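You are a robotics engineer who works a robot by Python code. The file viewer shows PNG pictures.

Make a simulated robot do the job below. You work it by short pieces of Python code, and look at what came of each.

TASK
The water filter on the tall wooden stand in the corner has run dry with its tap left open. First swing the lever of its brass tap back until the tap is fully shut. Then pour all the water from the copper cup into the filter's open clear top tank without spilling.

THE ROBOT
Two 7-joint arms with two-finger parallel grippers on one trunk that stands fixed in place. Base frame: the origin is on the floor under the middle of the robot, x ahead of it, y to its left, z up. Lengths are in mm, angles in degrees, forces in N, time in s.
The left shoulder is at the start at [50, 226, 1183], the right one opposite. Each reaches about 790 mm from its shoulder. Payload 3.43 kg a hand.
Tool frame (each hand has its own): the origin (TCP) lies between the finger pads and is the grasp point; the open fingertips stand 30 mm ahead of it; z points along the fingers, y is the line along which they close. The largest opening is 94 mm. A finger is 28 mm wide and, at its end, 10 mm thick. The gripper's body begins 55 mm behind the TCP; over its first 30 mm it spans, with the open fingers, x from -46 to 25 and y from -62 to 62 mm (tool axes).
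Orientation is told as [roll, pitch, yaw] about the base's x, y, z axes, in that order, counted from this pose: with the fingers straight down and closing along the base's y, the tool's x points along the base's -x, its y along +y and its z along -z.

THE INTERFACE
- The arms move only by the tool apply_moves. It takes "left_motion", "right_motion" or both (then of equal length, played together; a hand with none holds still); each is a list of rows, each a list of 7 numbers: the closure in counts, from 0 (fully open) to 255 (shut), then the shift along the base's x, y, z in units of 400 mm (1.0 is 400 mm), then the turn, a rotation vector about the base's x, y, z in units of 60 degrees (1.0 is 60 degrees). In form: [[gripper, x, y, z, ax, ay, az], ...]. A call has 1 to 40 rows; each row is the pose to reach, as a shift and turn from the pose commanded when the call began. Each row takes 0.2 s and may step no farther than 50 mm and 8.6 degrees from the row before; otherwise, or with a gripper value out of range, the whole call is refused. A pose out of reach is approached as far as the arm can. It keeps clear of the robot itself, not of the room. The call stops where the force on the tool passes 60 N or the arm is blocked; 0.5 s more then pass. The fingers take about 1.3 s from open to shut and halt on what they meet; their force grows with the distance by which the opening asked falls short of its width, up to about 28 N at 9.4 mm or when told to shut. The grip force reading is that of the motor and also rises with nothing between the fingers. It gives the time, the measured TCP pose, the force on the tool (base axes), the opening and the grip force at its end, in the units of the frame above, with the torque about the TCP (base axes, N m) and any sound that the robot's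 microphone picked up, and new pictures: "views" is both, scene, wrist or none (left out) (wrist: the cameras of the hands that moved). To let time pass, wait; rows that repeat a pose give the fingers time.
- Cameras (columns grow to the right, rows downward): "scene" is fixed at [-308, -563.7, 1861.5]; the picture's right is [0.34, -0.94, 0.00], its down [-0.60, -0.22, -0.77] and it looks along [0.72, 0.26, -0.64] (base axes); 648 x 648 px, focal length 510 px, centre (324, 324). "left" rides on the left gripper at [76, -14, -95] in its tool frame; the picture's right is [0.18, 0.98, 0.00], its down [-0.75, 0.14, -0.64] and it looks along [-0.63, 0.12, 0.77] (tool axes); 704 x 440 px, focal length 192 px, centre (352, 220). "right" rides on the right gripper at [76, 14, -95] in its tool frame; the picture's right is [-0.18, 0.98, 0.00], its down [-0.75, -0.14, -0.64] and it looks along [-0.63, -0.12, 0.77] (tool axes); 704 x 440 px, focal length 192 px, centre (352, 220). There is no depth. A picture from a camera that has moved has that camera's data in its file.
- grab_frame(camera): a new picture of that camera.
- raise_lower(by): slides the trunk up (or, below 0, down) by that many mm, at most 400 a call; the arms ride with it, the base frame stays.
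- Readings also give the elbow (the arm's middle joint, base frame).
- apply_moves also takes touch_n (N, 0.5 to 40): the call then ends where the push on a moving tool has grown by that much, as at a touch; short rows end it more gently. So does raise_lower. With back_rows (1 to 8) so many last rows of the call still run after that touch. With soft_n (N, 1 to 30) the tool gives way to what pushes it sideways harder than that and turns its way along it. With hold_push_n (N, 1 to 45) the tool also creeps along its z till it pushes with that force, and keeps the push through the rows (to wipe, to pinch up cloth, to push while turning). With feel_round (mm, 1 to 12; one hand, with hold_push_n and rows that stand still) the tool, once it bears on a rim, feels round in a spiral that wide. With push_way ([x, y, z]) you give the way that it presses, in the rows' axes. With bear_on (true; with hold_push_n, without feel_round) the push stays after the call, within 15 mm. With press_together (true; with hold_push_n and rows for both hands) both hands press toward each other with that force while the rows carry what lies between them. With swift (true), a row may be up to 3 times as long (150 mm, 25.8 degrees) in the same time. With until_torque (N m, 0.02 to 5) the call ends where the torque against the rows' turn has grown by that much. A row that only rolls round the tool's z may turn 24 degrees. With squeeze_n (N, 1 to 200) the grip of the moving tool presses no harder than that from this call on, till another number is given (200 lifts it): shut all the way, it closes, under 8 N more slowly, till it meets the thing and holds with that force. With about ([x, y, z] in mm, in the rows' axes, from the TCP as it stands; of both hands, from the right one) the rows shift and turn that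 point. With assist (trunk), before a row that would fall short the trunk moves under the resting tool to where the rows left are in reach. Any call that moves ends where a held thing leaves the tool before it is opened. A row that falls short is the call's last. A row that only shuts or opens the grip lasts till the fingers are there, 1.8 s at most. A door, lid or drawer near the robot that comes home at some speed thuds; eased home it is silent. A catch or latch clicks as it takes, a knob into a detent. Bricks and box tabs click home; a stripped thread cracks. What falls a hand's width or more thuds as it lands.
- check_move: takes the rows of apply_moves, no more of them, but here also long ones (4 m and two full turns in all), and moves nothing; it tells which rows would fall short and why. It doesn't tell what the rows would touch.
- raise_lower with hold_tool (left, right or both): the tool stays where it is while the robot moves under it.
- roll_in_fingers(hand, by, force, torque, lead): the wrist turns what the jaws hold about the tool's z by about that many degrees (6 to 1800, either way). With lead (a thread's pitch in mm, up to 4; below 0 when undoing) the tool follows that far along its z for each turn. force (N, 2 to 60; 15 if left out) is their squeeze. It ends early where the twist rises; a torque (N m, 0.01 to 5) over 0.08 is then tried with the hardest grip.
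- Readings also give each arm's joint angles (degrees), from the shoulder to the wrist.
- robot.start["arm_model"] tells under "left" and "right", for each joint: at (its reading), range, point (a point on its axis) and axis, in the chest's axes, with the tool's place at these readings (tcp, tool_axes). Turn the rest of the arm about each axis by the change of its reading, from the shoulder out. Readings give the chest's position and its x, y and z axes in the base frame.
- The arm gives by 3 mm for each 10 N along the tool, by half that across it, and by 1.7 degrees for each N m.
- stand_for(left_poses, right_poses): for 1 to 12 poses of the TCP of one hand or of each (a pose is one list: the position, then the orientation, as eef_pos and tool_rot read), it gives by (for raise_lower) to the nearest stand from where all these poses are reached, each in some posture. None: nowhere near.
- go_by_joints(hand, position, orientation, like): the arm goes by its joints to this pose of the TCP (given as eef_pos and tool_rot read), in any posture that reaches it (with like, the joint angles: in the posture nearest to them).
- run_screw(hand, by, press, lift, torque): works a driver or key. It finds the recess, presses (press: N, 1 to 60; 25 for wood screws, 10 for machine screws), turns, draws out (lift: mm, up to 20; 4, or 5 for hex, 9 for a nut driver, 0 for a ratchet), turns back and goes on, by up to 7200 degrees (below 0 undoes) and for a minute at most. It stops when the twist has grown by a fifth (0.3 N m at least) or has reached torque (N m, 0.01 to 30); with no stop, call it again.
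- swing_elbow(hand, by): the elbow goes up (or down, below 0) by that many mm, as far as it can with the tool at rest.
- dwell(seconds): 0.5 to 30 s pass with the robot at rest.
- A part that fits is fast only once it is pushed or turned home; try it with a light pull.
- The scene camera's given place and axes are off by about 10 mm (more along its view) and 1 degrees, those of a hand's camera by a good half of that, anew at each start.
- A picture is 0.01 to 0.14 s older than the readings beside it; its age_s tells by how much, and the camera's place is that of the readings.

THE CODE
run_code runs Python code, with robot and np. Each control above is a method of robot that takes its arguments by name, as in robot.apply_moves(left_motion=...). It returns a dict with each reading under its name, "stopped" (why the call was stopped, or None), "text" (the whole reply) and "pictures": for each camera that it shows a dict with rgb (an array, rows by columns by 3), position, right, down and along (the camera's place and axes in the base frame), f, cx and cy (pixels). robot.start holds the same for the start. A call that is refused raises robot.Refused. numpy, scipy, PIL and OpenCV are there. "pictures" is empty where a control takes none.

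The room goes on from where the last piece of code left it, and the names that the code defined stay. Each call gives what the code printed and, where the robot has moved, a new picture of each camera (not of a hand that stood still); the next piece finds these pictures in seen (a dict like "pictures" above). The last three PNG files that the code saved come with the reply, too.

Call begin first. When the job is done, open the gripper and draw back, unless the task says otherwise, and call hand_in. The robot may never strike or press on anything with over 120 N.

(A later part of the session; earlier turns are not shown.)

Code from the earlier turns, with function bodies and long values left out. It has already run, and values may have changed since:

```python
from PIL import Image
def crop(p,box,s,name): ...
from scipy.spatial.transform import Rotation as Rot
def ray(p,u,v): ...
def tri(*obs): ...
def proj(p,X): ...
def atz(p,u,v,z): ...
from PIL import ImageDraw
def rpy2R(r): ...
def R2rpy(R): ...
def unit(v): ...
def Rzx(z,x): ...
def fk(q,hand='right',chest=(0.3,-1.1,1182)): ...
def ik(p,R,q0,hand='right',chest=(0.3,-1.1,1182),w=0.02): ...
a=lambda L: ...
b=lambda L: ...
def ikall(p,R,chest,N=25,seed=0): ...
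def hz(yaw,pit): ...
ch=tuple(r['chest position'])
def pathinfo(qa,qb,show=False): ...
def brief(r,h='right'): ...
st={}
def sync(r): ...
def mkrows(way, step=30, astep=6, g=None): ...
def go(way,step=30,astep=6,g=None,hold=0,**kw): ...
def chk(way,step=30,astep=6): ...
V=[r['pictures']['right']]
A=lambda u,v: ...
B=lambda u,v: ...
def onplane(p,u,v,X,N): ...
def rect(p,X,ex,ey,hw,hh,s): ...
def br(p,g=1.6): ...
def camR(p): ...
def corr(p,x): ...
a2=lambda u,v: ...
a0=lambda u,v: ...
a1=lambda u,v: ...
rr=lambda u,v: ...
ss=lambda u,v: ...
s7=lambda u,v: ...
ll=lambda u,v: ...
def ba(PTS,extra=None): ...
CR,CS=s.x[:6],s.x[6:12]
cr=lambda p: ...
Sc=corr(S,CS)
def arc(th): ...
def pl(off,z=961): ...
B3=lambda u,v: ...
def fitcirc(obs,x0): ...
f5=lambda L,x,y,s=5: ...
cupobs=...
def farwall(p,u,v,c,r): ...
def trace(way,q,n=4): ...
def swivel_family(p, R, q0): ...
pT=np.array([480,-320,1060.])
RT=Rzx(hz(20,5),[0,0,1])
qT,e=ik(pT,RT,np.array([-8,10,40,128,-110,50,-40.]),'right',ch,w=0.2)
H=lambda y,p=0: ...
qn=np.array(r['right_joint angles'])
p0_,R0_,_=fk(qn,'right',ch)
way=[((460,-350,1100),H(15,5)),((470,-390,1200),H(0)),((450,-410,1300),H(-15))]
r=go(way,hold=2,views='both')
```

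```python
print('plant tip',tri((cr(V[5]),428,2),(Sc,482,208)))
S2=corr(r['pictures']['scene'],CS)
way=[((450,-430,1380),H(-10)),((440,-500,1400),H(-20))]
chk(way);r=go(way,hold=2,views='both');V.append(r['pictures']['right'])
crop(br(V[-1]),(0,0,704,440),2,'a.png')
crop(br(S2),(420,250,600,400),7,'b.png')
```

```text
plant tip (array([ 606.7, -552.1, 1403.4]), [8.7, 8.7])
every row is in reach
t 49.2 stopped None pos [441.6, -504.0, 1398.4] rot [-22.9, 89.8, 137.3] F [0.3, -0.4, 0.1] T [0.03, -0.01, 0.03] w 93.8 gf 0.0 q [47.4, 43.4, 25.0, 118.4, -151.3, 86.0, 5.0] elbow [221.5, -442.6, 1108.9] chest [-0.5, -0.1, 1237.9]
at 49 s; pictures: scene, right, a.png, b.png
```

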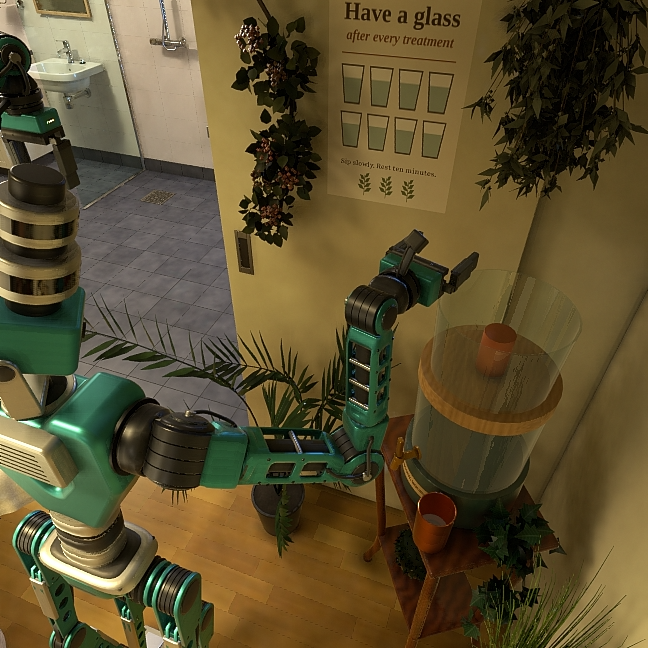

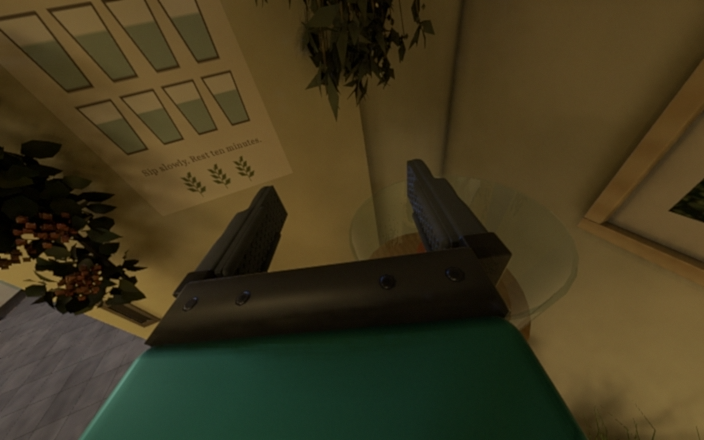

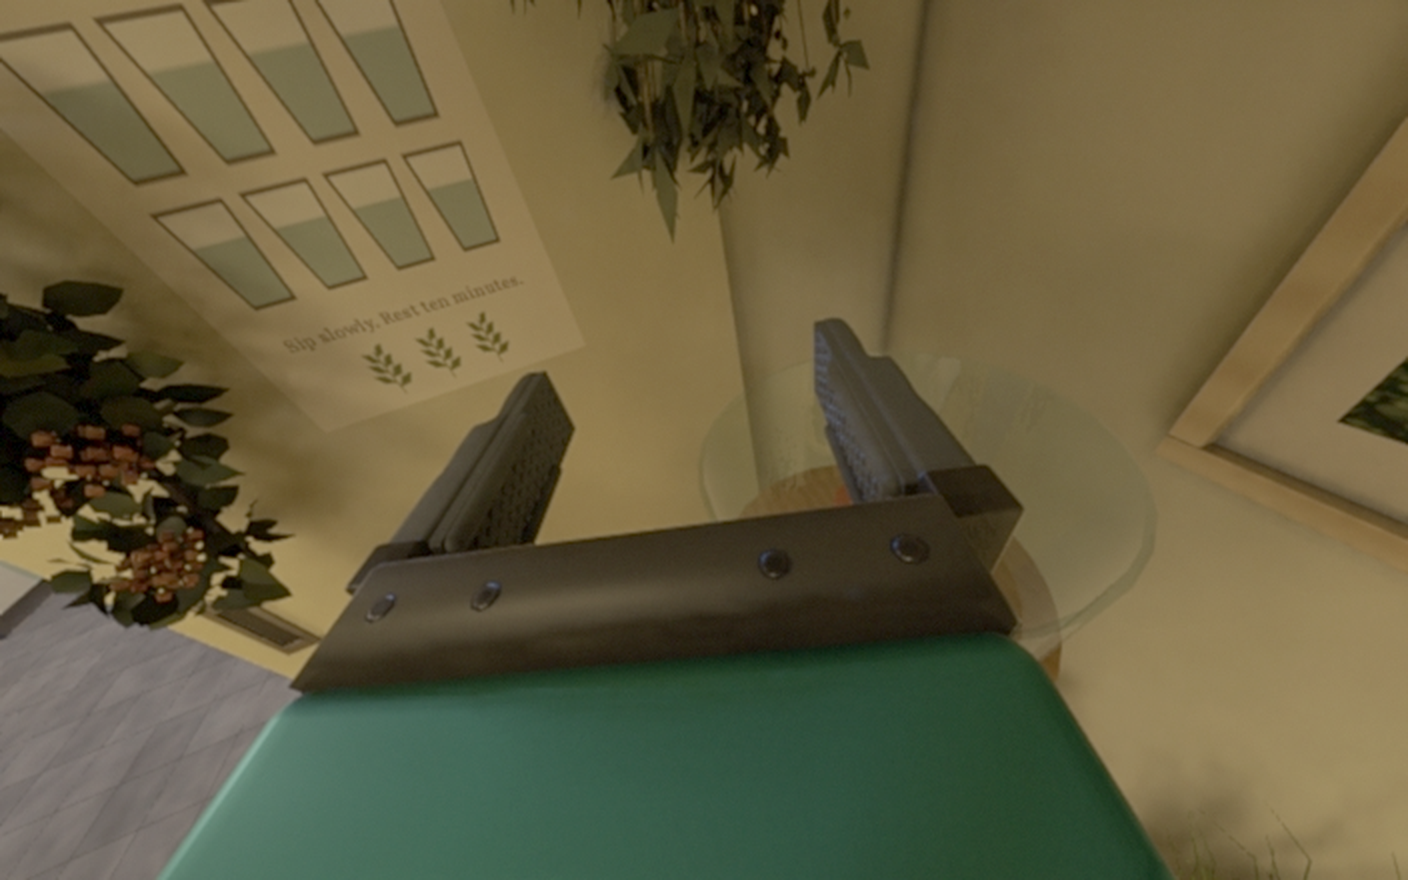

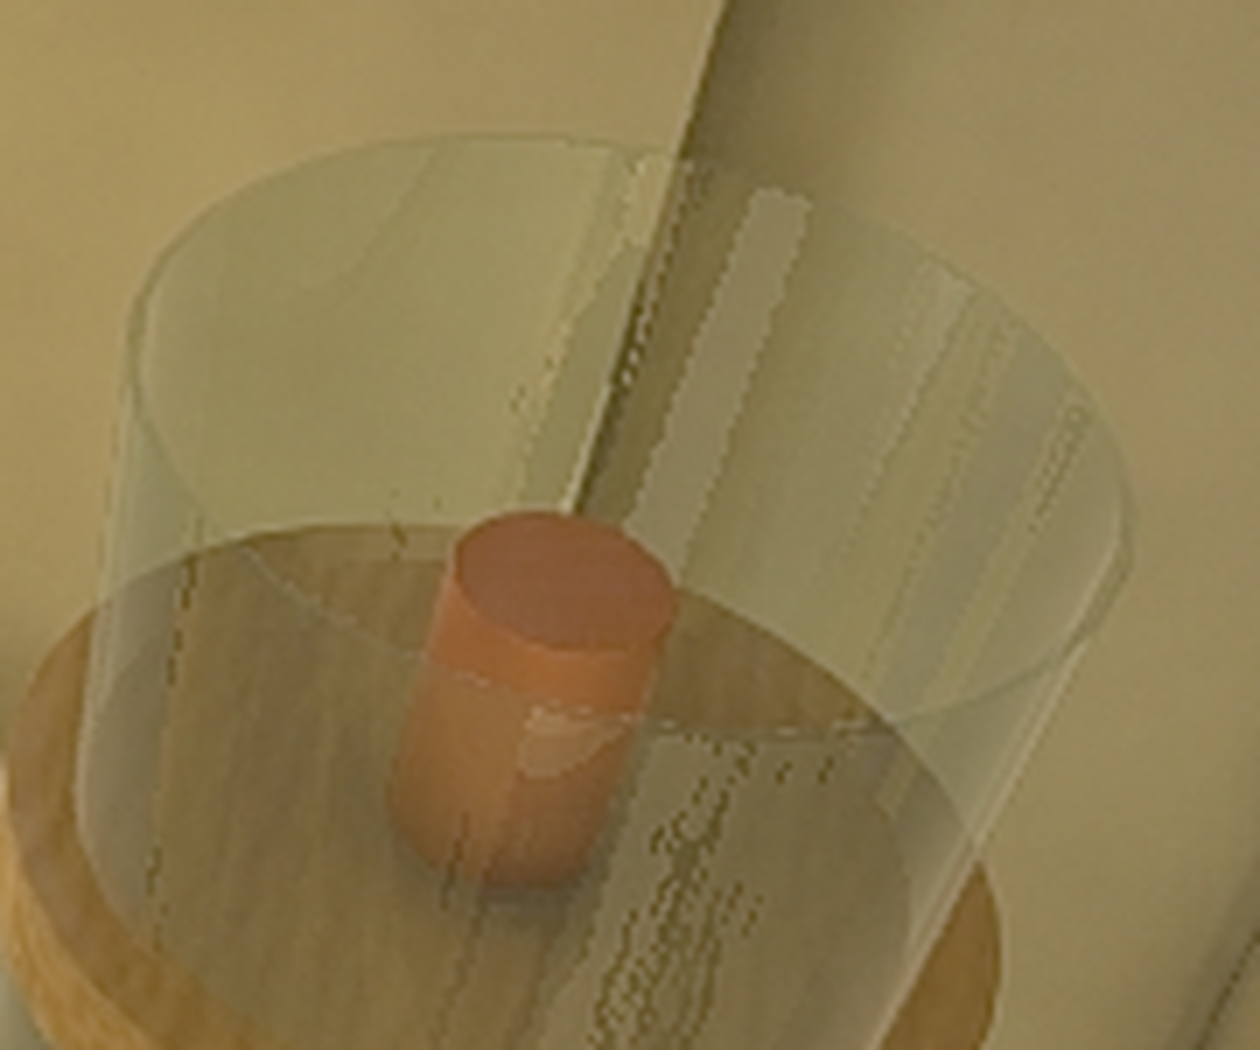

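```python
rimobs=[(S2,f5([(127,350),(165,250),(300,165),(500,131),(700,158),(900,240),(1050,355),(1135,520),(1085,635),(930,712),(750,735),(560,705),(380,642),(210,520)],420,250,7)),
(cr(V[5]),f5([(838,280),(870,240),(950,210),(1100,189),(1250,184),(1390,195),(1380,415),(1200,412),(900,352)],0,0,2)),
(cr(V[6]),f5([(699,455),(735,400),(800,365),(950,358),(1050,392),(1130,455),(1157,520),(1130,585),(1070,630)],0,0,2))]
rim,res=fitcirc(rimobs,[497,-634,1284,123]);print(rim,res)
print('hand only',fitcirc(rimobs[1:],[497,-634,1284,123]))
print('candle',tri((S2,420+566/7,250+582/7),(cr(V[5]),1066/2,368/2)))
print('plant tip',tri((cr(V[6]),336,119),(Sc,480,210)),tri((cr(V[6]),434,34),(Sc,594,188)))
# hand+cup point cloud in tool frame
GH=55  # grip below the rim
def box(xr,yr,zr,s=6):
    g=np.stack(np.meshgrid(*[np.linspace(a,b,max(2,int((b-a)/s)+1)) for a,b in (xr,yr,zr)]),-1).reshape(-1,3);return g
th=np.linspace(0,2*np.pi,48,endpoint=False)
cupP=np.array([[x,40*np.cos(a),40*np.sin(a)] for x in np.linspace(GH-124,GH,25) for a in th])
handP=np.vstack([box((-16,16),(39,58),(-55,30)),box((-16,16),(-58,-39),(-55,30)),box((-46,25),(-65,65),(-90,-55)),box((-46,46),(-55,55),(-135,-90)),box((30,105),(-20,45),(-125,-75)),box((-55,55),(-55,55),(-245,-135),10)])
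def clear(p,R,P):
    W=P@R.T+p;rad=np.linalg.norm(W[:,:2]-rim[:2],axis=1)-rim[3];dz=np.maximum(W[:,2]-rim[2],0)
    return np.hypot(rad,dz).min()
def pourpose(lip,yaw,tilt):
    R=H(yaw)@Rot.from_euler('z',tilt,degrees=True).as_matrix()
    return np.array(lip)-R@np.array([GH,39.5,0]),R
for yaw in (-10,):
  z_=hz(yaw,0);y_=H(yaw)[:,1]
  for tilt in (0,20,40,55,65,75,85,95,110,125):
    o=[]
    for h in (30,40,50,60,80,100,150):
        lip=np.r_[rim[:2],rim[2]+h]-y_*68-z_*20
        p,R=pourpose(lip,yaw,tilt);o.append((h,round(clear(p,R,cupP)),round(clear(p,R,handP))))
    print(tilt,o)
```

```text
[ 494.3 -633.8 1286.2  123.4] [ 1.1  0.  -0.9 -0.2 -0.2 -1.  -1.4 -0.1  0.1 -0.2  0.7  0.5  1.1  1.1
  1.1  0.8  0.8  0.2  0.6 -1.2 -4.5 -0.5  4.7 -1.3 -2.1 -1.5 -0.5 -0.2
  1.1  1.9 -0.8  0.4]
hand only (array([ 495.5, -635. , 1285.7,  124.1]), array([ 0.9,  0.7,  0.7,  0.2,  0.6, -1.2, -4.1, -0.3,  4.6, -1.2, -2.4,
       -1.9, -1. , -0.7,  0.6,  1.7, -0.5,  1.1]))
candle (array([ 494.7, -634.3, 1224.6]), [0.6, 0.6])
plant tip (array([ 574.5, -545.2, 1421.1]), [0.9, 0.9]) (array([ 642.2, -719.7, 1468.6]), [3.2, 3.2])
0 [(30, 0, 0), (40, 0, 0), (50, 0, 0), (60, 0, 0), (80, 0, 0), (100, 0, 0), (150, 26, 49)]
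20 [(30, 0, 0), (40, 0, 0), (50, 0, 0), (60, 0, 0), (80, 0, 0), (100, 0, 1), (150, 35, 46)]
40 [(30, 0, 0), (40, 0, 0), (50, 0, 0), (60, 0, 0), (80, 10, 3), (100, 22, 14), (150, 60, 58)]
55 [(30, 0, 0), (40, 1, 0), (50, 10, 0), (60, 18, 4), (80, 34, 21), (100, 50, 37), (150, 91, 78)]
65 [(30, 4, 0), (40, 13, 0), (50, 22, 3), (60, 31, 13), (80, 49, 33), (100, 67, 50), (150, 113, 95)]
75 [(30, 15, 0), (40, 24, 6), (50, 34, 15), (60, 44, 24), (80, 63, 43), (100, 82, 62), (150, 130, 110)]
85 [(30, 25, 3), (40, 35, 12), (50, 45, 22), (60, 55, 32), (80, 75, 52), (100, 94, 71), (150, 144, 121)]
95 [(30, 34, 7), (40, 44, 17), (50, 54, 27), (60, 64, 37), (80, 84, 57), (100, 104, 77), (150, 154, 127)]
110 [(30, 46, 8), (40, 55, 18), (50, 65, 28), (60, 74, 38), (80, 93, 58), (100, 111, 78), (150, 158, 128)]
125 [(30, 54, 0), (40, 62, 7), (50, 70, 17), (60, 78, 27), (80, 95, 47), (100, 112, 67), (150, 158, 117)]
at 49 s; pictures: none, as the robot has not moved
```

```python
rim=np.array([495,-634.5,1286,124.])
def clearF(p,R,P):
    W=P@R.T+p;rad=np.linalg.norm(W[:,:2]-rim[:2],axis=1);o=[]
    for r_,z0,z1 in((124,870,1286),(142,1100,1140),(139,750,878)):
        o.append(np.hypot(np.maximum(rad-r_,0),np.maximum(np.maximum(W[:,2]-z1,z0-W[:,2]),0)).min())
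    tp=np.array([388,-499,0]);o.append(np.hypot(np.maximum(np.linalg.norm(W[:,:2]-tp[:2],axis=1)-18,0),np.maximum(np.maximum(W[:,2]-972,865-W[:,2]),0)).min())
    o.append(np.linalg.norm(W-[574,-545,1440],axis=1).min()-25)
    return np.round(o)
YW=5
def pp(tilt):
    h=np.interp(tilt,[0,40,55,65,75,85,95,110,120],[150,112,85,68,56,47,43,43,48])
    s=np.interp(tilt,[0,40,55],[120,70,58])
    lip=np.r_[rim[:2],rim[2]+h]-H(YW)[:,1]*s-hz(YW,0)*35
    return pourpose(lip,YW,tilt)
carry=[((275,-595,870),H(-12)),((265,-580,940),H(-10)),((270,-530,1050),H(-5)),((320,-470,1150),H(0)),((385,-430,1250),H(5)),((420,-440,1350),H(5)),pp(0)]
ALL=np.vstack([cupP,handP])
for (pa,Ra),(pb,Rb) in zip(carry[:-1],carry[1:]):
    for s in (0,.5):
        p=np.array(pa)*(1-s)+np.array(pb)*s;print(p.round(),clearF(p,Ra,ALL))
for tl in (0,10,20,30,40,55,65,75,85,95,110,120):
    p,R=pp(tl);print(tl,p.round(),clearF(p,R,cupP)[[0,4]],clearF(p,R,handP)[[0,4]])
chk([pp(tl) for tl in range(0,121,10)],astep=8)
chk(carry[::-1][:-1]+[((200,-580,900),H(-12)),((200,-580,820),H(-12)),((316,-604,820),H(-12))],step=45)
```

```text
[ 275 -595  870] [ 60. 180.  45.  67. 553.]
[ 270. -588.  905.] [ 66. 148.  51.  68. 524.]
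[ 265 -580  940] [ 72. 118.  57.  70. 496.]
[ 268. -555.  995.] [ 77.  77.  78.  63. 447.]
[ 270 -530 1050] [ 81.  66. 124.  65. 402.]
[ 295. -500. 1100.] [ 66.  48. 165.  69. 349.]
[ 320 -470 1150] [ 56.  38. 212. 110. 300.]
[ 352. -450. 1200.] [ 45.  51. 259. 159. 248.]
[ 385 -430 1250] [ 43.  65. 308. 209. 201.]
[ 402. -435. 1300.] [ 31.  99. 355. 259. 159.]
[ 420. -440. 1350.] [ 44. 143. 404. 309. 124.]
[ 433. -459. 1366.] [ 24. 157. 419. 325. 100.]
0 [ 446. -479. 1381.] [26. 79.] [49. 78.]
10 [ 447. -482. 1379.] [20. 73.] [38. 83.]
20 [ 447. -487. 1379.] [22. 68.] [31. 87.]
30 [ 448. -494. 1380.] [27. 63.] [28. 90.]
40 [ 448. -502. 1381.] [33. 60.] [29. 92.]
55 [ 449. -512. 1372.] [33. 63.] [25. 84.]
65 [ 449. -513. 1367.] [35. 67.] [21. 81.]
75 [ 450. -517. 1366.] [38. 71.] [20. 75.]
85 [ 450. -522. 1368.] [41. 75.] [19. 70.]
95 [ 451. -529. 1373.] [43. 75.] [20. 67.]
110 [ 452. -542. 1385.] [43. 69.] [21. 67.]
120 [ 453. -552. 1396.] [48. 63.] [18. 67.]
every row is in reach
every row is in reach
at 49 s; pictures: scene
```

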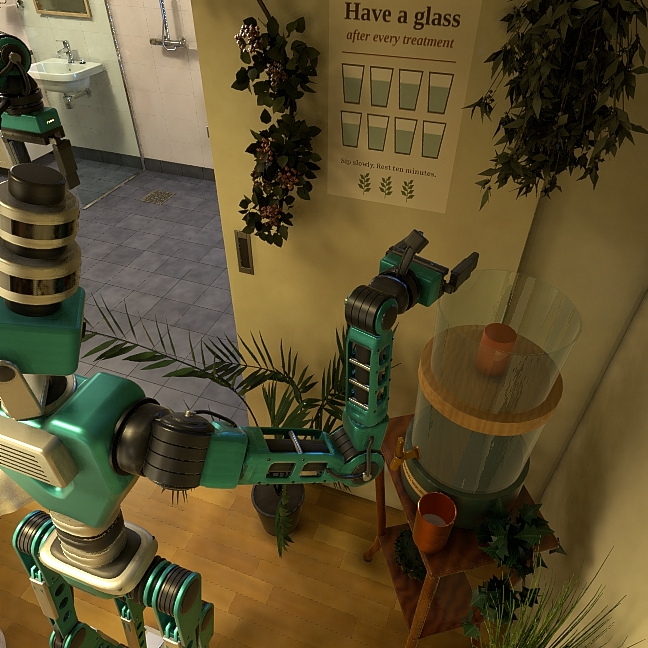

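```python
r=go(carry[::-1][:4],views='none')
r=go(carry[::-1][4:6]+[((205,-581,900),H(-12)),((205,-581,850),H(-12))],hold=2,views='both');V.append(r['pictures']['right'])
crop(br(V[-1]),(240,70,480,270),5,'a.png')
```

```text
t 52.8 stopped None pos [321.3, -472.2, 1147.8] rot [-110.0, 89.7, 70.6] F [0.4, -0.4, -0.4] T [-0.02, 0.03, 0.0] w 93.8 gf 0.0 q [6.6, 4.6, 73.5, 133.0, -105.4, 83.2, -40.3] elbow [88.8, -269.9, 939.0] chest [0.4, -0.4, 1236.3]
t 56.2 stopped None pos [208.5, -584.5, 848.8] rot [-76.5, 89.9, 91.6] F [-0.7, -0.2, 0.3] T [0.01, 0.03, -0.01] w 93.8 gf 0.1 q [-1.3, 3.4, 93.8, 73.1, -87.1, 82.4, -103.4] elbow [44.3, -264.2, 933.8] chest [0.5, -0.3, 1236.7]
at 56 s; pictures: scene, right, a.png
```

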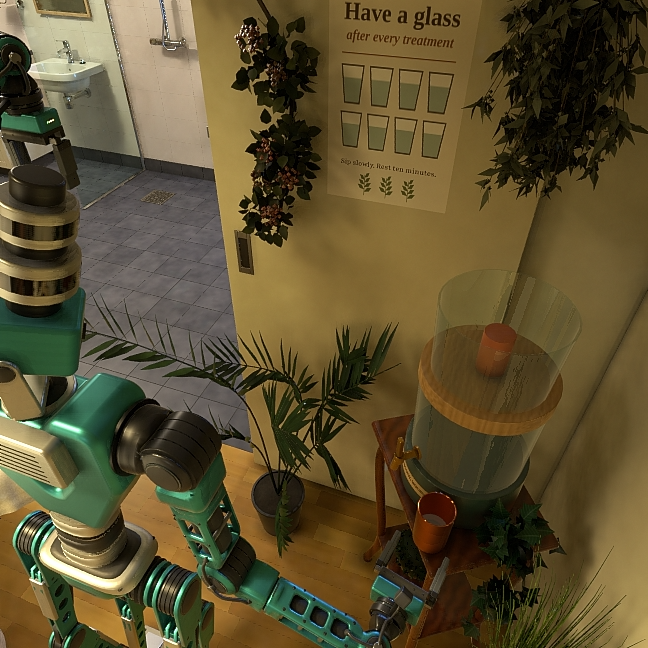

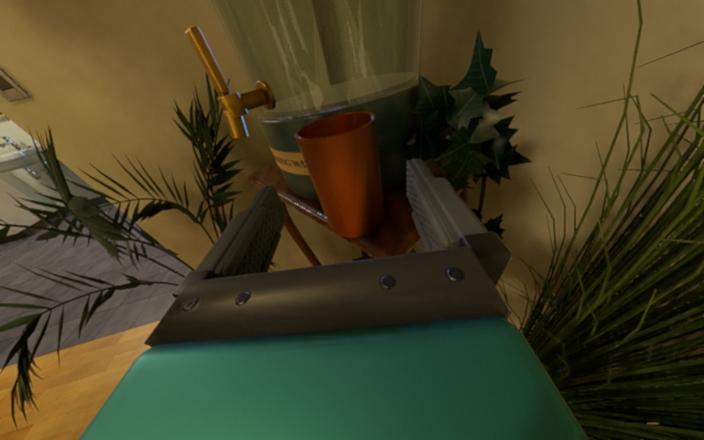

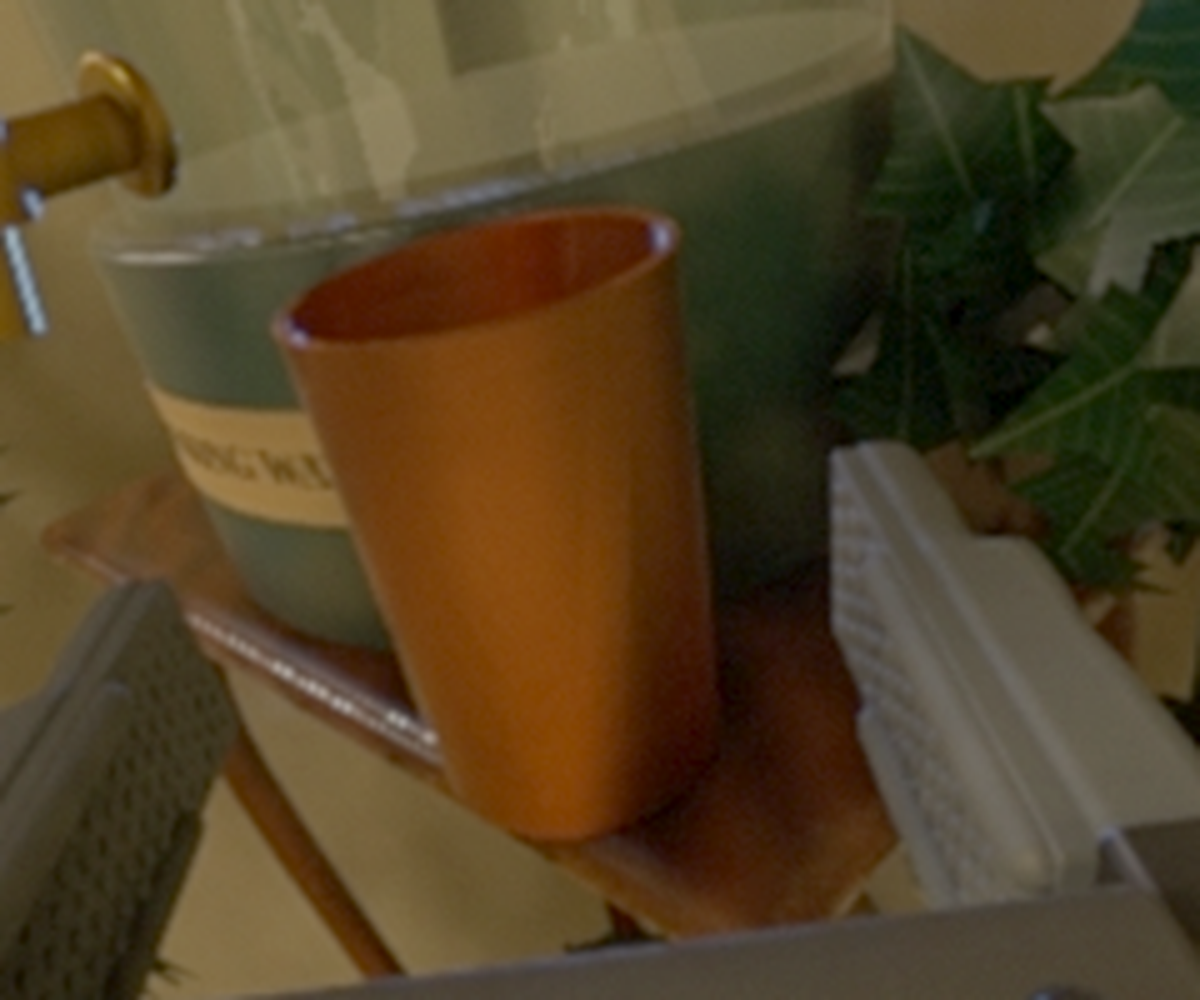

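```python
sync(r)
o7=(cr(V[7]),f5([(273,325),(310,288),(400,245),(500,215),(600,205),(660,212),(683,235),(650,272),(560,310),(460,338),(370,350),(295,350)],240,70))
cupfit,res=fitcirc([cupobs[0],cupobs[1],cupobs[4],o7],[316,-603,875,39]);print(cupfit,res)
print(fitcirc([cupobs[4],o7],[316,-603,875,39]))
c2=cupfit[:2]
# foot of the cup
for uv in [(470,805),(520,833),(570,841),(620,830),(680,795)]:
    print(atz(cr(V[7]),240+uv[0]/5,70+uv[1]/5,752),[round(np.linalg.norm(atz(cr(V[7]),240+uv[0]/5,70+uv[1]/5,z)[:2]-c2),1) for z in(748,752,756,760)])
G=np.r_[c2,cupfit[2]-GH];zg=hz(-12,0)
r=go([(G-zg*100,H(-12)),(G-zg*68,H(-12))],step=10,hold=2,touch_n=4,views='both');V.append(r['pictures']['right'])
im=Image.fromarray(br(V[-1])).resize((704*3,440*3),Image.LANCZOS);dr=ImageDraw.Draw(im)
for z in (cupfit[2],G[2],752):
    for a_ in th:
        u,v=proj(cr(V[-1]),[c2[0]+cupfit[3]*np.cos(a_),c2[1]+cupfit[3]*np.sin(a_),z])*3;dr.ellipse([u-1,v-1,u+1,v+1],fill=(0,255,255))
im.crop((650,150,1450,850)).save('a.png')
```

```text
[ 315.9 -603.6  874.1   40.2] [-0.5  0.9  1.3  1.7  1.7  1.1 -0.2 -0.4 -0.6 -1.  -1.1 -1.6  0.4  0.2
 -0.1 -1.3 -0.6 -0.3 -0.9 -1.  -0.1  0.5 -0.5  0.5  1.5  0.6  0.   0.2
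  1.3 -0.4  0.   0.7  0.2 -0.4 -0.9  0.3  0.3  0.8  1.   2.3]
(array([ 314.7, -603.1,  874.1,   40.3]), array([-1.4, -0.8,  0.2,  0.9, -0.1,  0.4,  1. , -0.1, -0.7, -0.6,  0.6,
       -0.4,  0.2,  1. ,  0.5, -0.1, -1. , -0.1, -0.2,  0.3,  0.4,  1.6]))
[ 303.4 -569.2  752. ] [np.float64(35.6), np.float64(36.6), np.float64(38.0), np.float64(39.9)]
[ 287.9 -580.1  752. ] [np.float64(33.5), np.float64(36.6), np.float64(39.7), np.float64(43.1)]
[ 280.3 -591.6  752. ] [np.float64(33.8), np.float64(37.6), np.float64(41.4), np.float64(45.3)]
[ 279.2 -604.1  752. ] [np.float64(32.7), np.float64(36.7), np.float64(40.6), np.float64(44.6)]
[ 285.3 -621.4  752. ] [np.float64(32.4), np.float64(35.4), np.float64(38.6), np.float64(42.0)]
t 59.3 stopped None pos [247.1, -589.1, 819.7] rot [-46.9, 89.9, 121.2] F [0.4, -0.3, -0.5] T [0.01, 0.01, 0.01] w 93.8 gf 0.0 q [2.6, 6.6, 91.8, 63.7, -89.3, 79.5, -110.0] elbow [64.0, -279.1, 936.5] chest [0.4, -0.4, 1236.2]
at 59 s; pictures: scene, right, a.png
```

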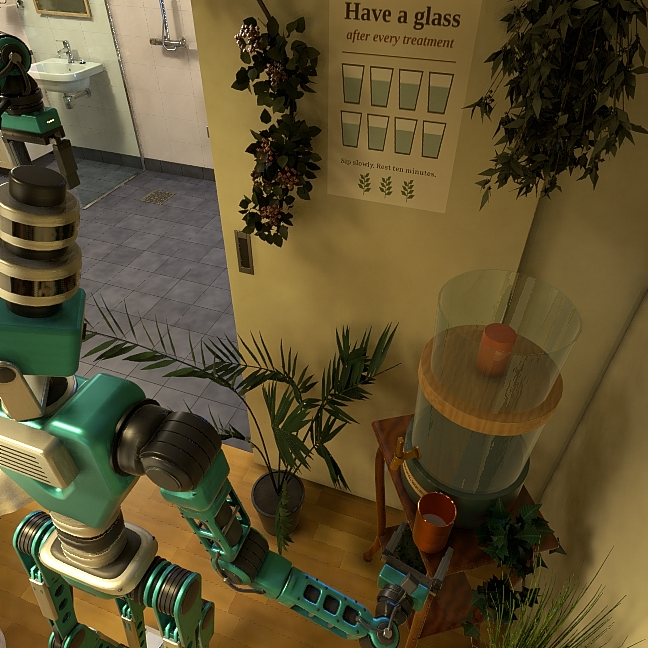

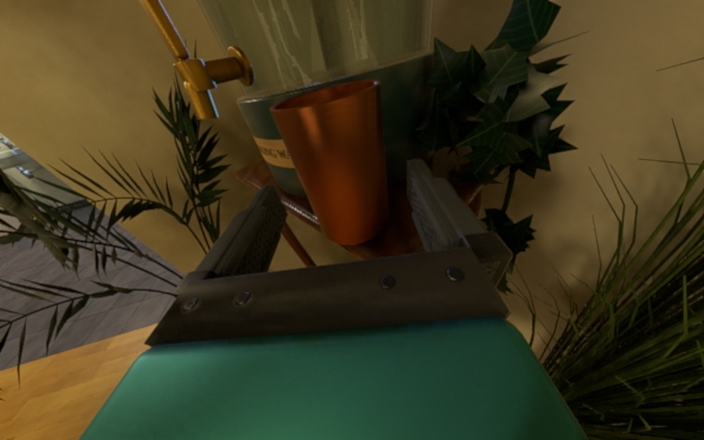

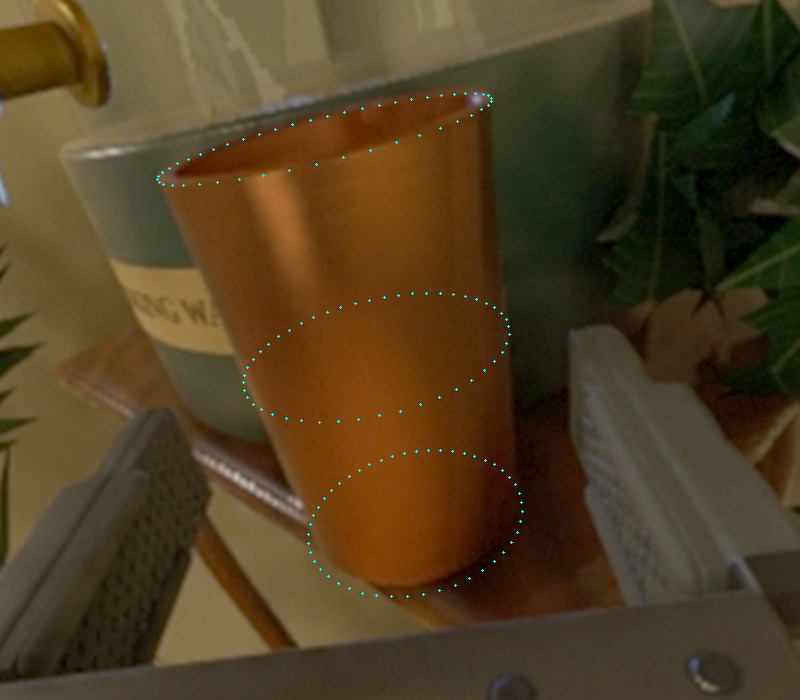

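```python
r=go([(G,H(-12))],step=5,hold=3,touch_n=3,views='both');V.append(r['pictures']['right'])
print(G)
crop(br(r['pictures']['scene']),(380,460,500,600),6,'b.png')
```

```text
t 62.9 stopped None pos [312.9, -602.8, 821.5] rot [-49.3, 89.9, 118.8] F [-0.2, 0.1, 0.0] T [0.02, 0.02, 0.0] w 93.8 gf 0.1 q [9.1, 10.0, 87.7, 58.2, -93.0, 73.6, -111.9] elbow [100.0, -295.7, 948.0] chest [0.5, -0.4, 1235.9]
[ 315.9 -603.6  819.1]
at 63 s; pictures: scene, right, b.png
```

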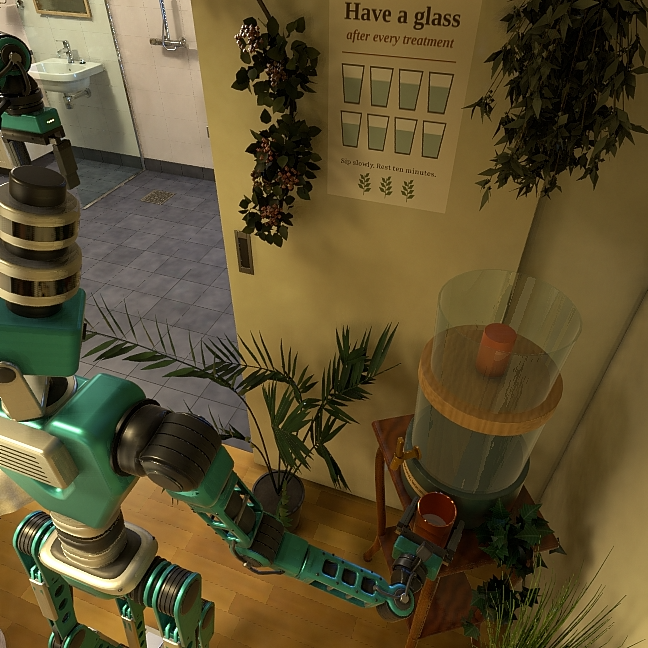

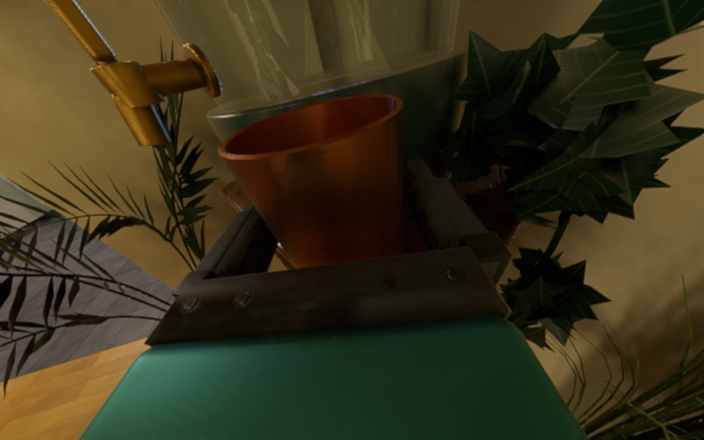

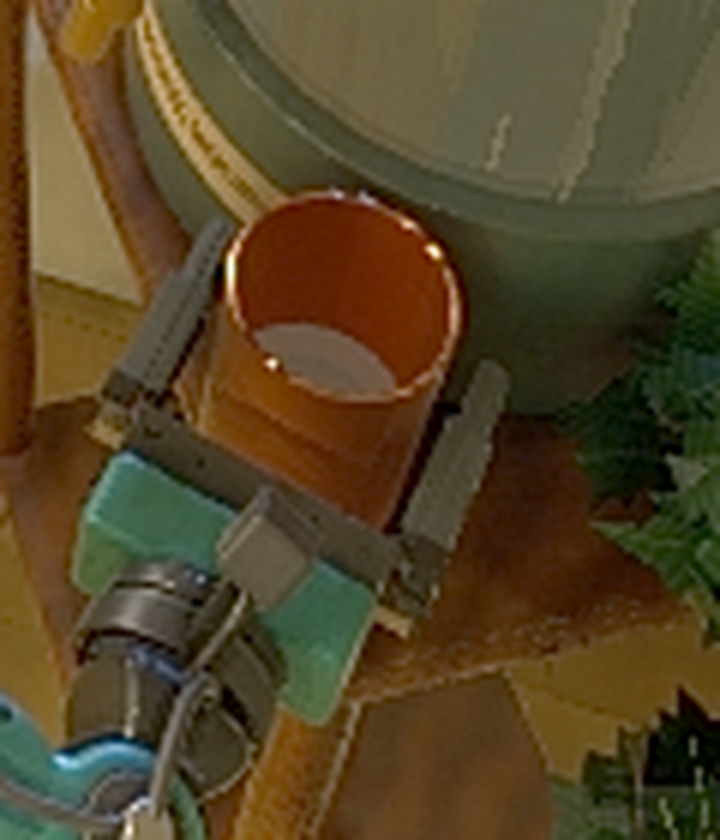

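```python
sync(r)
r=go([(G,H(-12))],step=2,hold=2,views='none')
r=robot.dwell(seconds=1.5);brief(r);F0=np.array(r['right_wrist_force']);T0=np.array(r['right_torque'])
rows=[[g,0,0,0,0,0,0] for g in (15,27,38,48,58,70,90,130,255,255,255)]
r=robot.apply_moves(right_motion=rows,views='both');st['g']=255;brief(r)
Ggrasp=np.array(r['right_eef_pos']);Rgrasp=rpy2R(r['right_tool_rot']);V.append(r['pictures']['right']);Vg=V[-1]
crop(br(r['pictures']['scene']),(380,460,500,600),6,'b.png')
```

```text
t 63.8 stopped None pos [317.2, -603.5, 817.4] rot [-52.5, 89.8, 115.5] F [0.1, 0.1, -0.3] T [0.01, 0.02, 0.01] w 93.8 gf 0.0 q [9.4, 10.6, 87.5, 56.7, -92.9, 73.3, -112.8] elbow [97.8, -301.8, 944.2] chest [0.4, -0.4, 1235.9]
t 65.3 stopped None pos [317.2, -603.2, 817.2] rot [-51.1, 89.9, 116.9] F [0.0, -0.4, 0.3] T [0.04, 0.01, -0.01] w 93.8 gf 0.1 q [9.4, 10.6, 87.6, 56.8, -92.9, 73.3, -112.8] elbow [97.8, -301.8, 944.2] chest [0.4, -0.4, 1235.9]
t 68.3 stopped None pos [317.7, -603.9, 816.7] rot [-35.1, 89.8, 133.0] F [0.3, -0.5, -0.2] T [-0.03, 0.06, -0.03] w 81.4 gf 27.5 q [9.4, 10.6, 87.4, 56.8, -92.9, 73.3, -112.8] elbow [97.8, -301.8, 944.2] chest [0.4, -0.4, 1235.9]
at 68 s; pictures: scene, right, b.png
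```

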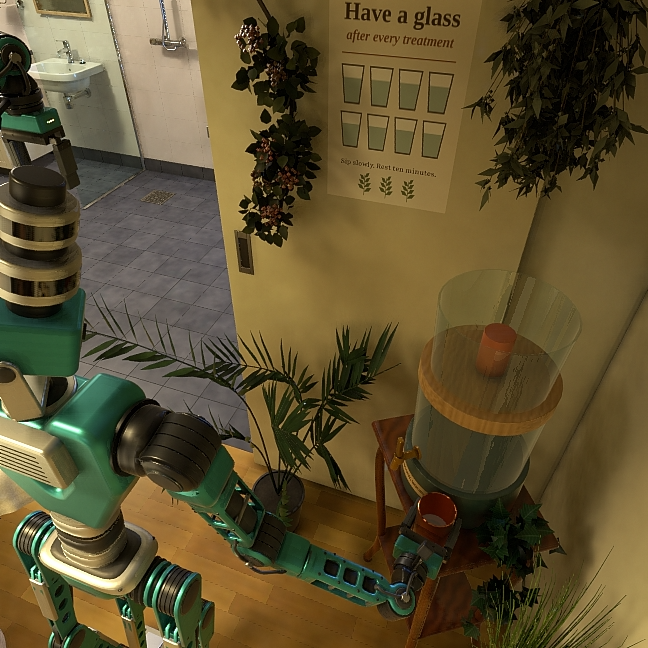

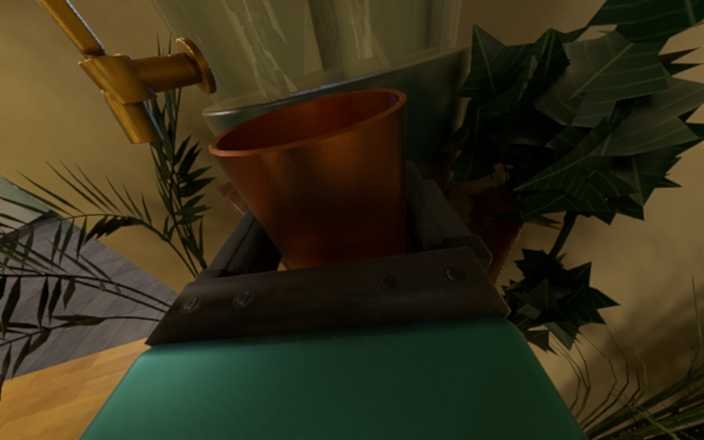

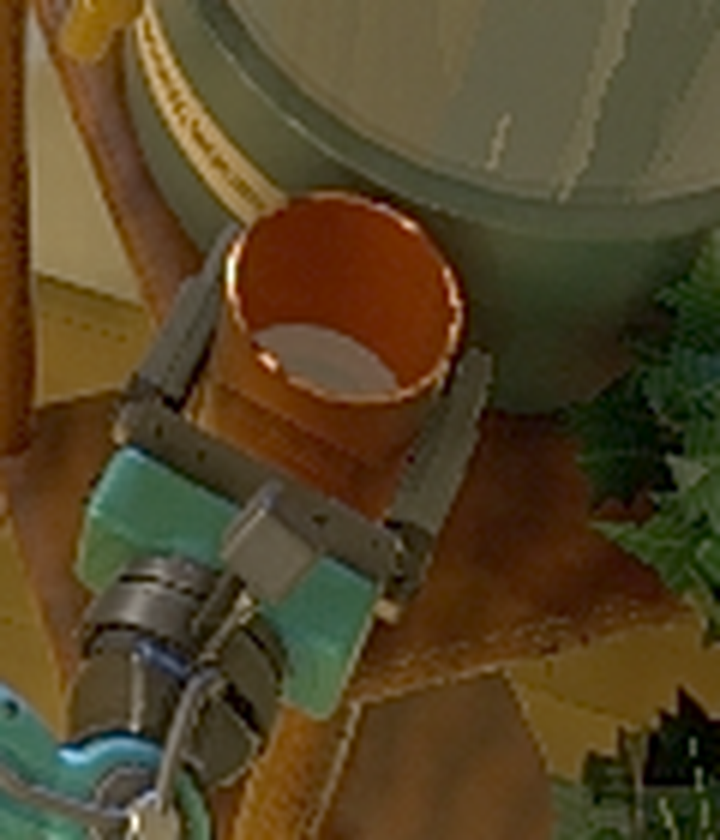

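```python
sync(r);Rg=st['R'].copy();GH=57
r=go([(Ggrasp+[-1,0,6],None),(Ggrasp+[-6,1,16],None),(Ggrasp+[-25,5,40],None)],step=5,hold=2,views='both')
Vl=r['pictures']['right']
r=robot.dwell(seconds=3);brief(r);F1=np.array(r['right_wrist_force']);T1=np.array(r['right_torque'])
Image.fromarray(np.vstack([br(Vg)[40:280,150:500],br(Vl)[40:280,150:500]])).resize((700,960),Image.LANCZOS).save('a.png')
```

```text
t 71.2 stopped None pos [291.9, -598.4, 857.6] rot [-41.9, 89.7, 126.3] F [-0.1, 0.7, -3.4] T [0.0, -0.05, -0.01] w 81.3 gf 27.9 q [6.1, 6.0, 87.0, 71.7, -92.6, 74.2, -102.3] elbow [81.8, -274.6, 939.6] chest [0.6, -0.7, 1235.9]
t 74.2 stopped None pos [292.0, -598.4, 857.5] rot [-38.8, 89.9, 129.2] F [0.1, -0.6, -4.1] T [-0.03, 0.0, 0.01] w 81.3 gf 28.2 q [6.1, 6.0, 87.0, 71.6, -92.6, 74.2, -102.3] elbow [81.8, -274.6, 939.6] chest [0.5, -0.7, 1235.9]
at 74 s; pictures: scene, right, a.png
```

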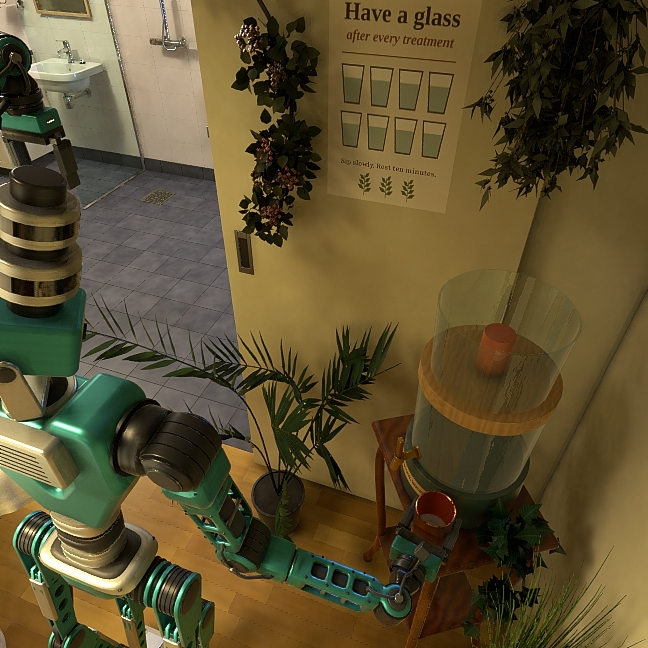

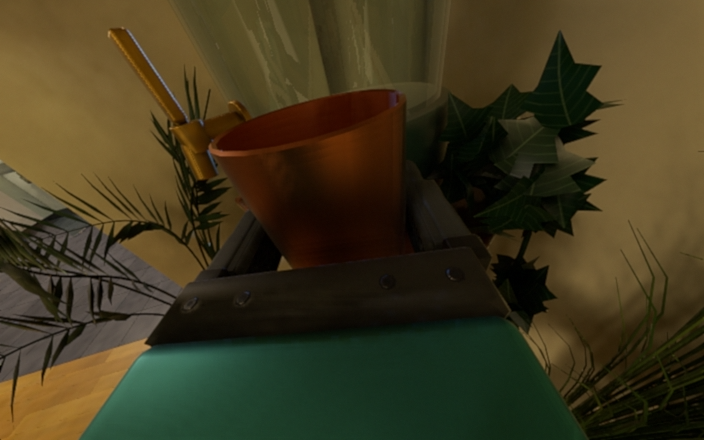

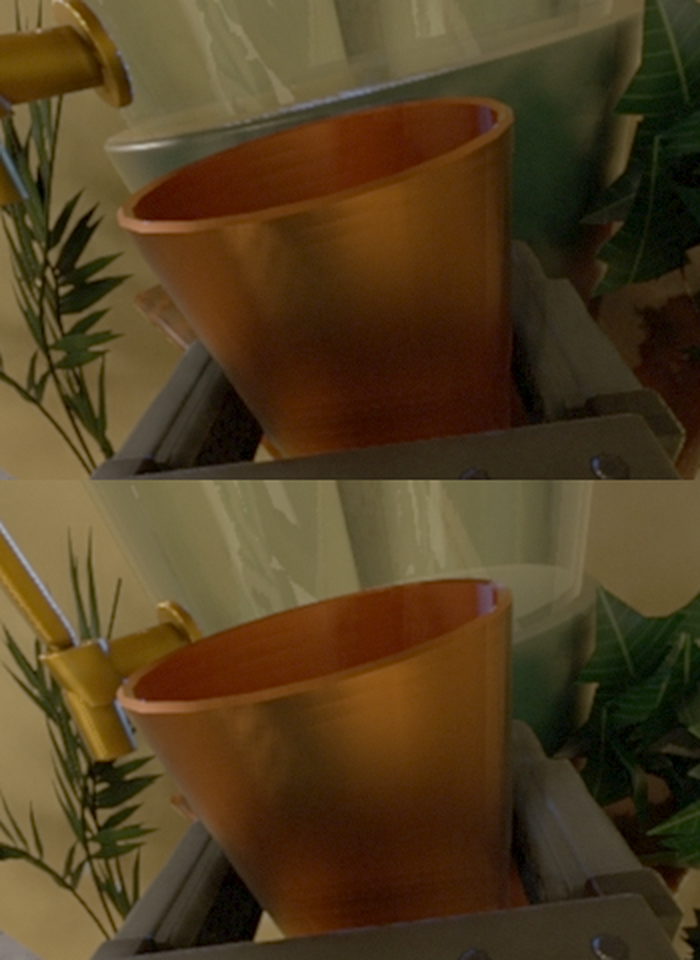

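```python
cupP=np.array([[x,41.5*np.cos(a),41.5*np.sin(a)] for x in np.linspace(GH-124,GH,25) for a in th])
def pourpose(lip,yaw,tilt):
    R=H(yaw)@Rot.from_euler('z',tilt,degrees=True).as_matrix()
    return np.array(lip)-R@np.array([GH,41,0]),R
r=go([((286,-597,863),H(-12)),((275,-595,880),H(-12))]+carry[1:4],step=14,astep=2,views='none')
if not r['stopped']:
    sync(r)
    r=go([carry[4],((415,-430,1350),H(5)),((420,-435,1378),H(5))],step=13,astep=2,hold=2,views='both')
```

```text
t 80.1 stopped None pos [319.2, -469.1, 1149.1] rot [119.2, 89.8, -60.8] F [0.1, -0.1, -3.2] T [0.02, -0.01, -0.02] w 81.3 gf 27.2 q [6.6, 4.6, 73.7, 133.9, -105.7, 83.3, -39.9] elbow [90.6, -267.1, 940.7] chest [0.5, -0.7, 1236.2]
t 84.9 stopped None pos [420.8, -436.1, 1379.1] rot [-21.5, 89.8, 163.3] F [1.0, 0.7, -3.5] T [0.02, 0.0, 0.02] w 81.3 gf 27.2 q [44.2, 39.6, 34.8, 122.5, -124.6, 90.7, -1.5] elbow [220.1, -429.7, 1088.1] chest [0.4, 0.5, 1237.0]
at 85 s; pictures: scene, right
```

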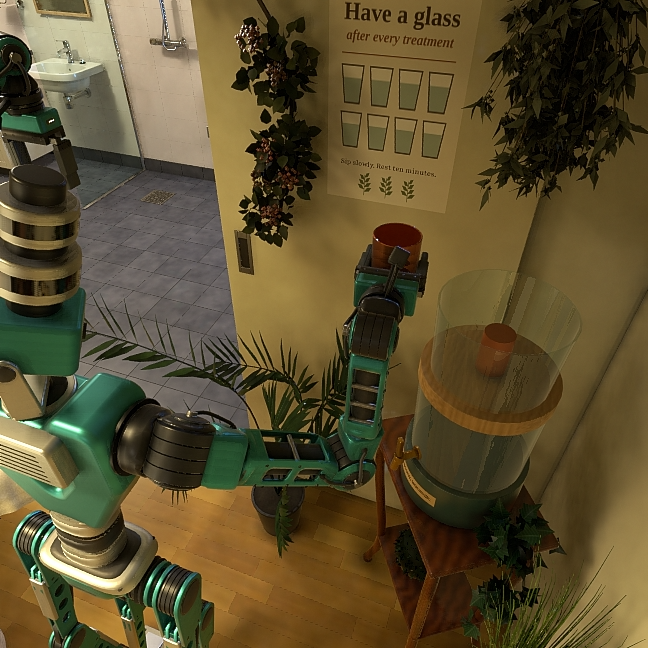

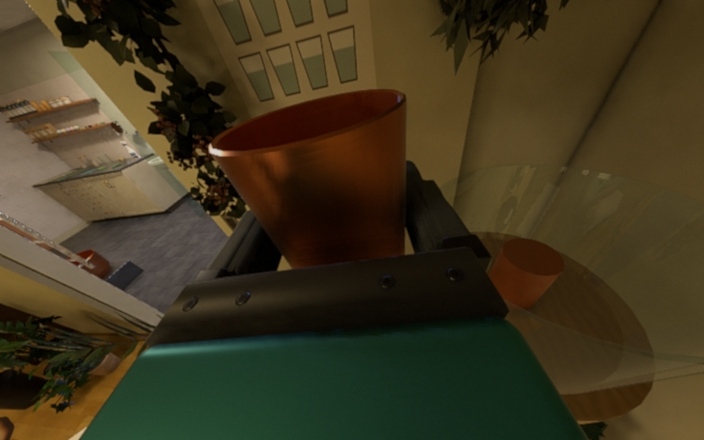

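```python
r=robot.dwell(seconds=4);brief(r);F1=np.array(r['right_wrist_force'])
for tl in (0,20,40,55,65,75,85,95,110,120):
    p,R=pp(tl);print(tl,p.round(),clearF(p,R,cupP)[[0,4]],clearF(p,R,handP)[[0,4]])
r=go([pp(tl) for tl in (0,10,20,30,40,45,50)],step=8,astep=2,hold=3,views='both')
def lipnow(r):
    R=rpy2R(r['right_tool_rot']);l=np.array(r['right_eef_pos'])+R@[GH,41,0]
    print('lip',l.round(1),'radial',np.linalg.norm(l[:2]-rim[:2]).round(1),'tilt',np.degrees(np.arccos(R[2,0])).round(1))
lipnow(r)
crop(br(r['pictures']['scene']),(370,190,610,410),4,'b.png')
```

```text
t 88.9 stopped None pos [420.6, -436.0, 1379.0] rot [-22.0, 89.7, 162.7] F [0.2, -0.3, -3.5] T [0.01, -0.03, -0.01] w 81.3 gf 27.8 q [44.2, 39.5, 34.8, 122.6, -124.6, 90.7, -1.6] elbow [218.1, -429.3, 1085.4] chest [0.3, 0.6, 1237.0]
0 [ 446. -477. 1379.] [26. 78.] [48. 79.]
20 [ 447. -485. 1377.] [22. 67.] [31. 88.]
40 [ 448. -500. 1381.] [33. 59.] [30. 93.]
55 [ 449. -510. 1372.] [33. 61.] [27. 85.]
65 [ 449. -511. 1367.] [35. 65.] [22. 82.]
75 [ 449. -514. 1367.] [38. 69.] [21. 76.]
85 [ 450. -520. 1369.] [41. 73.] [20. 71.]
95 [ 450. -527. 1375.] [43. 73.] [22. 67.]
110 [ 452. -540. 1387.] [43. 67.] [23. 67.]
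120 [ 453. -551. 1398.] [48. 61.] [21. 67.]
t 96.2 stopped None pos [448.3, -506.2, 1375.1] rot [-90.1, 39.8, 94.8] F [0.4, -0.3, -3.4] T [-0.04, -0.01, -0.02] w 81.3 gf 28.0 q [53.7, 33.6, 40.3, 106.9, -129.1, 93.9, 29.6] elbow [256.2, -404.2, 1104.5] chest [0.3, 0.5, 1236.9]
lip [ 454.2 -576.  1380.1] radial 71.3 tilt 50.2
at 96 s; pictures: scene, right, b.png
```

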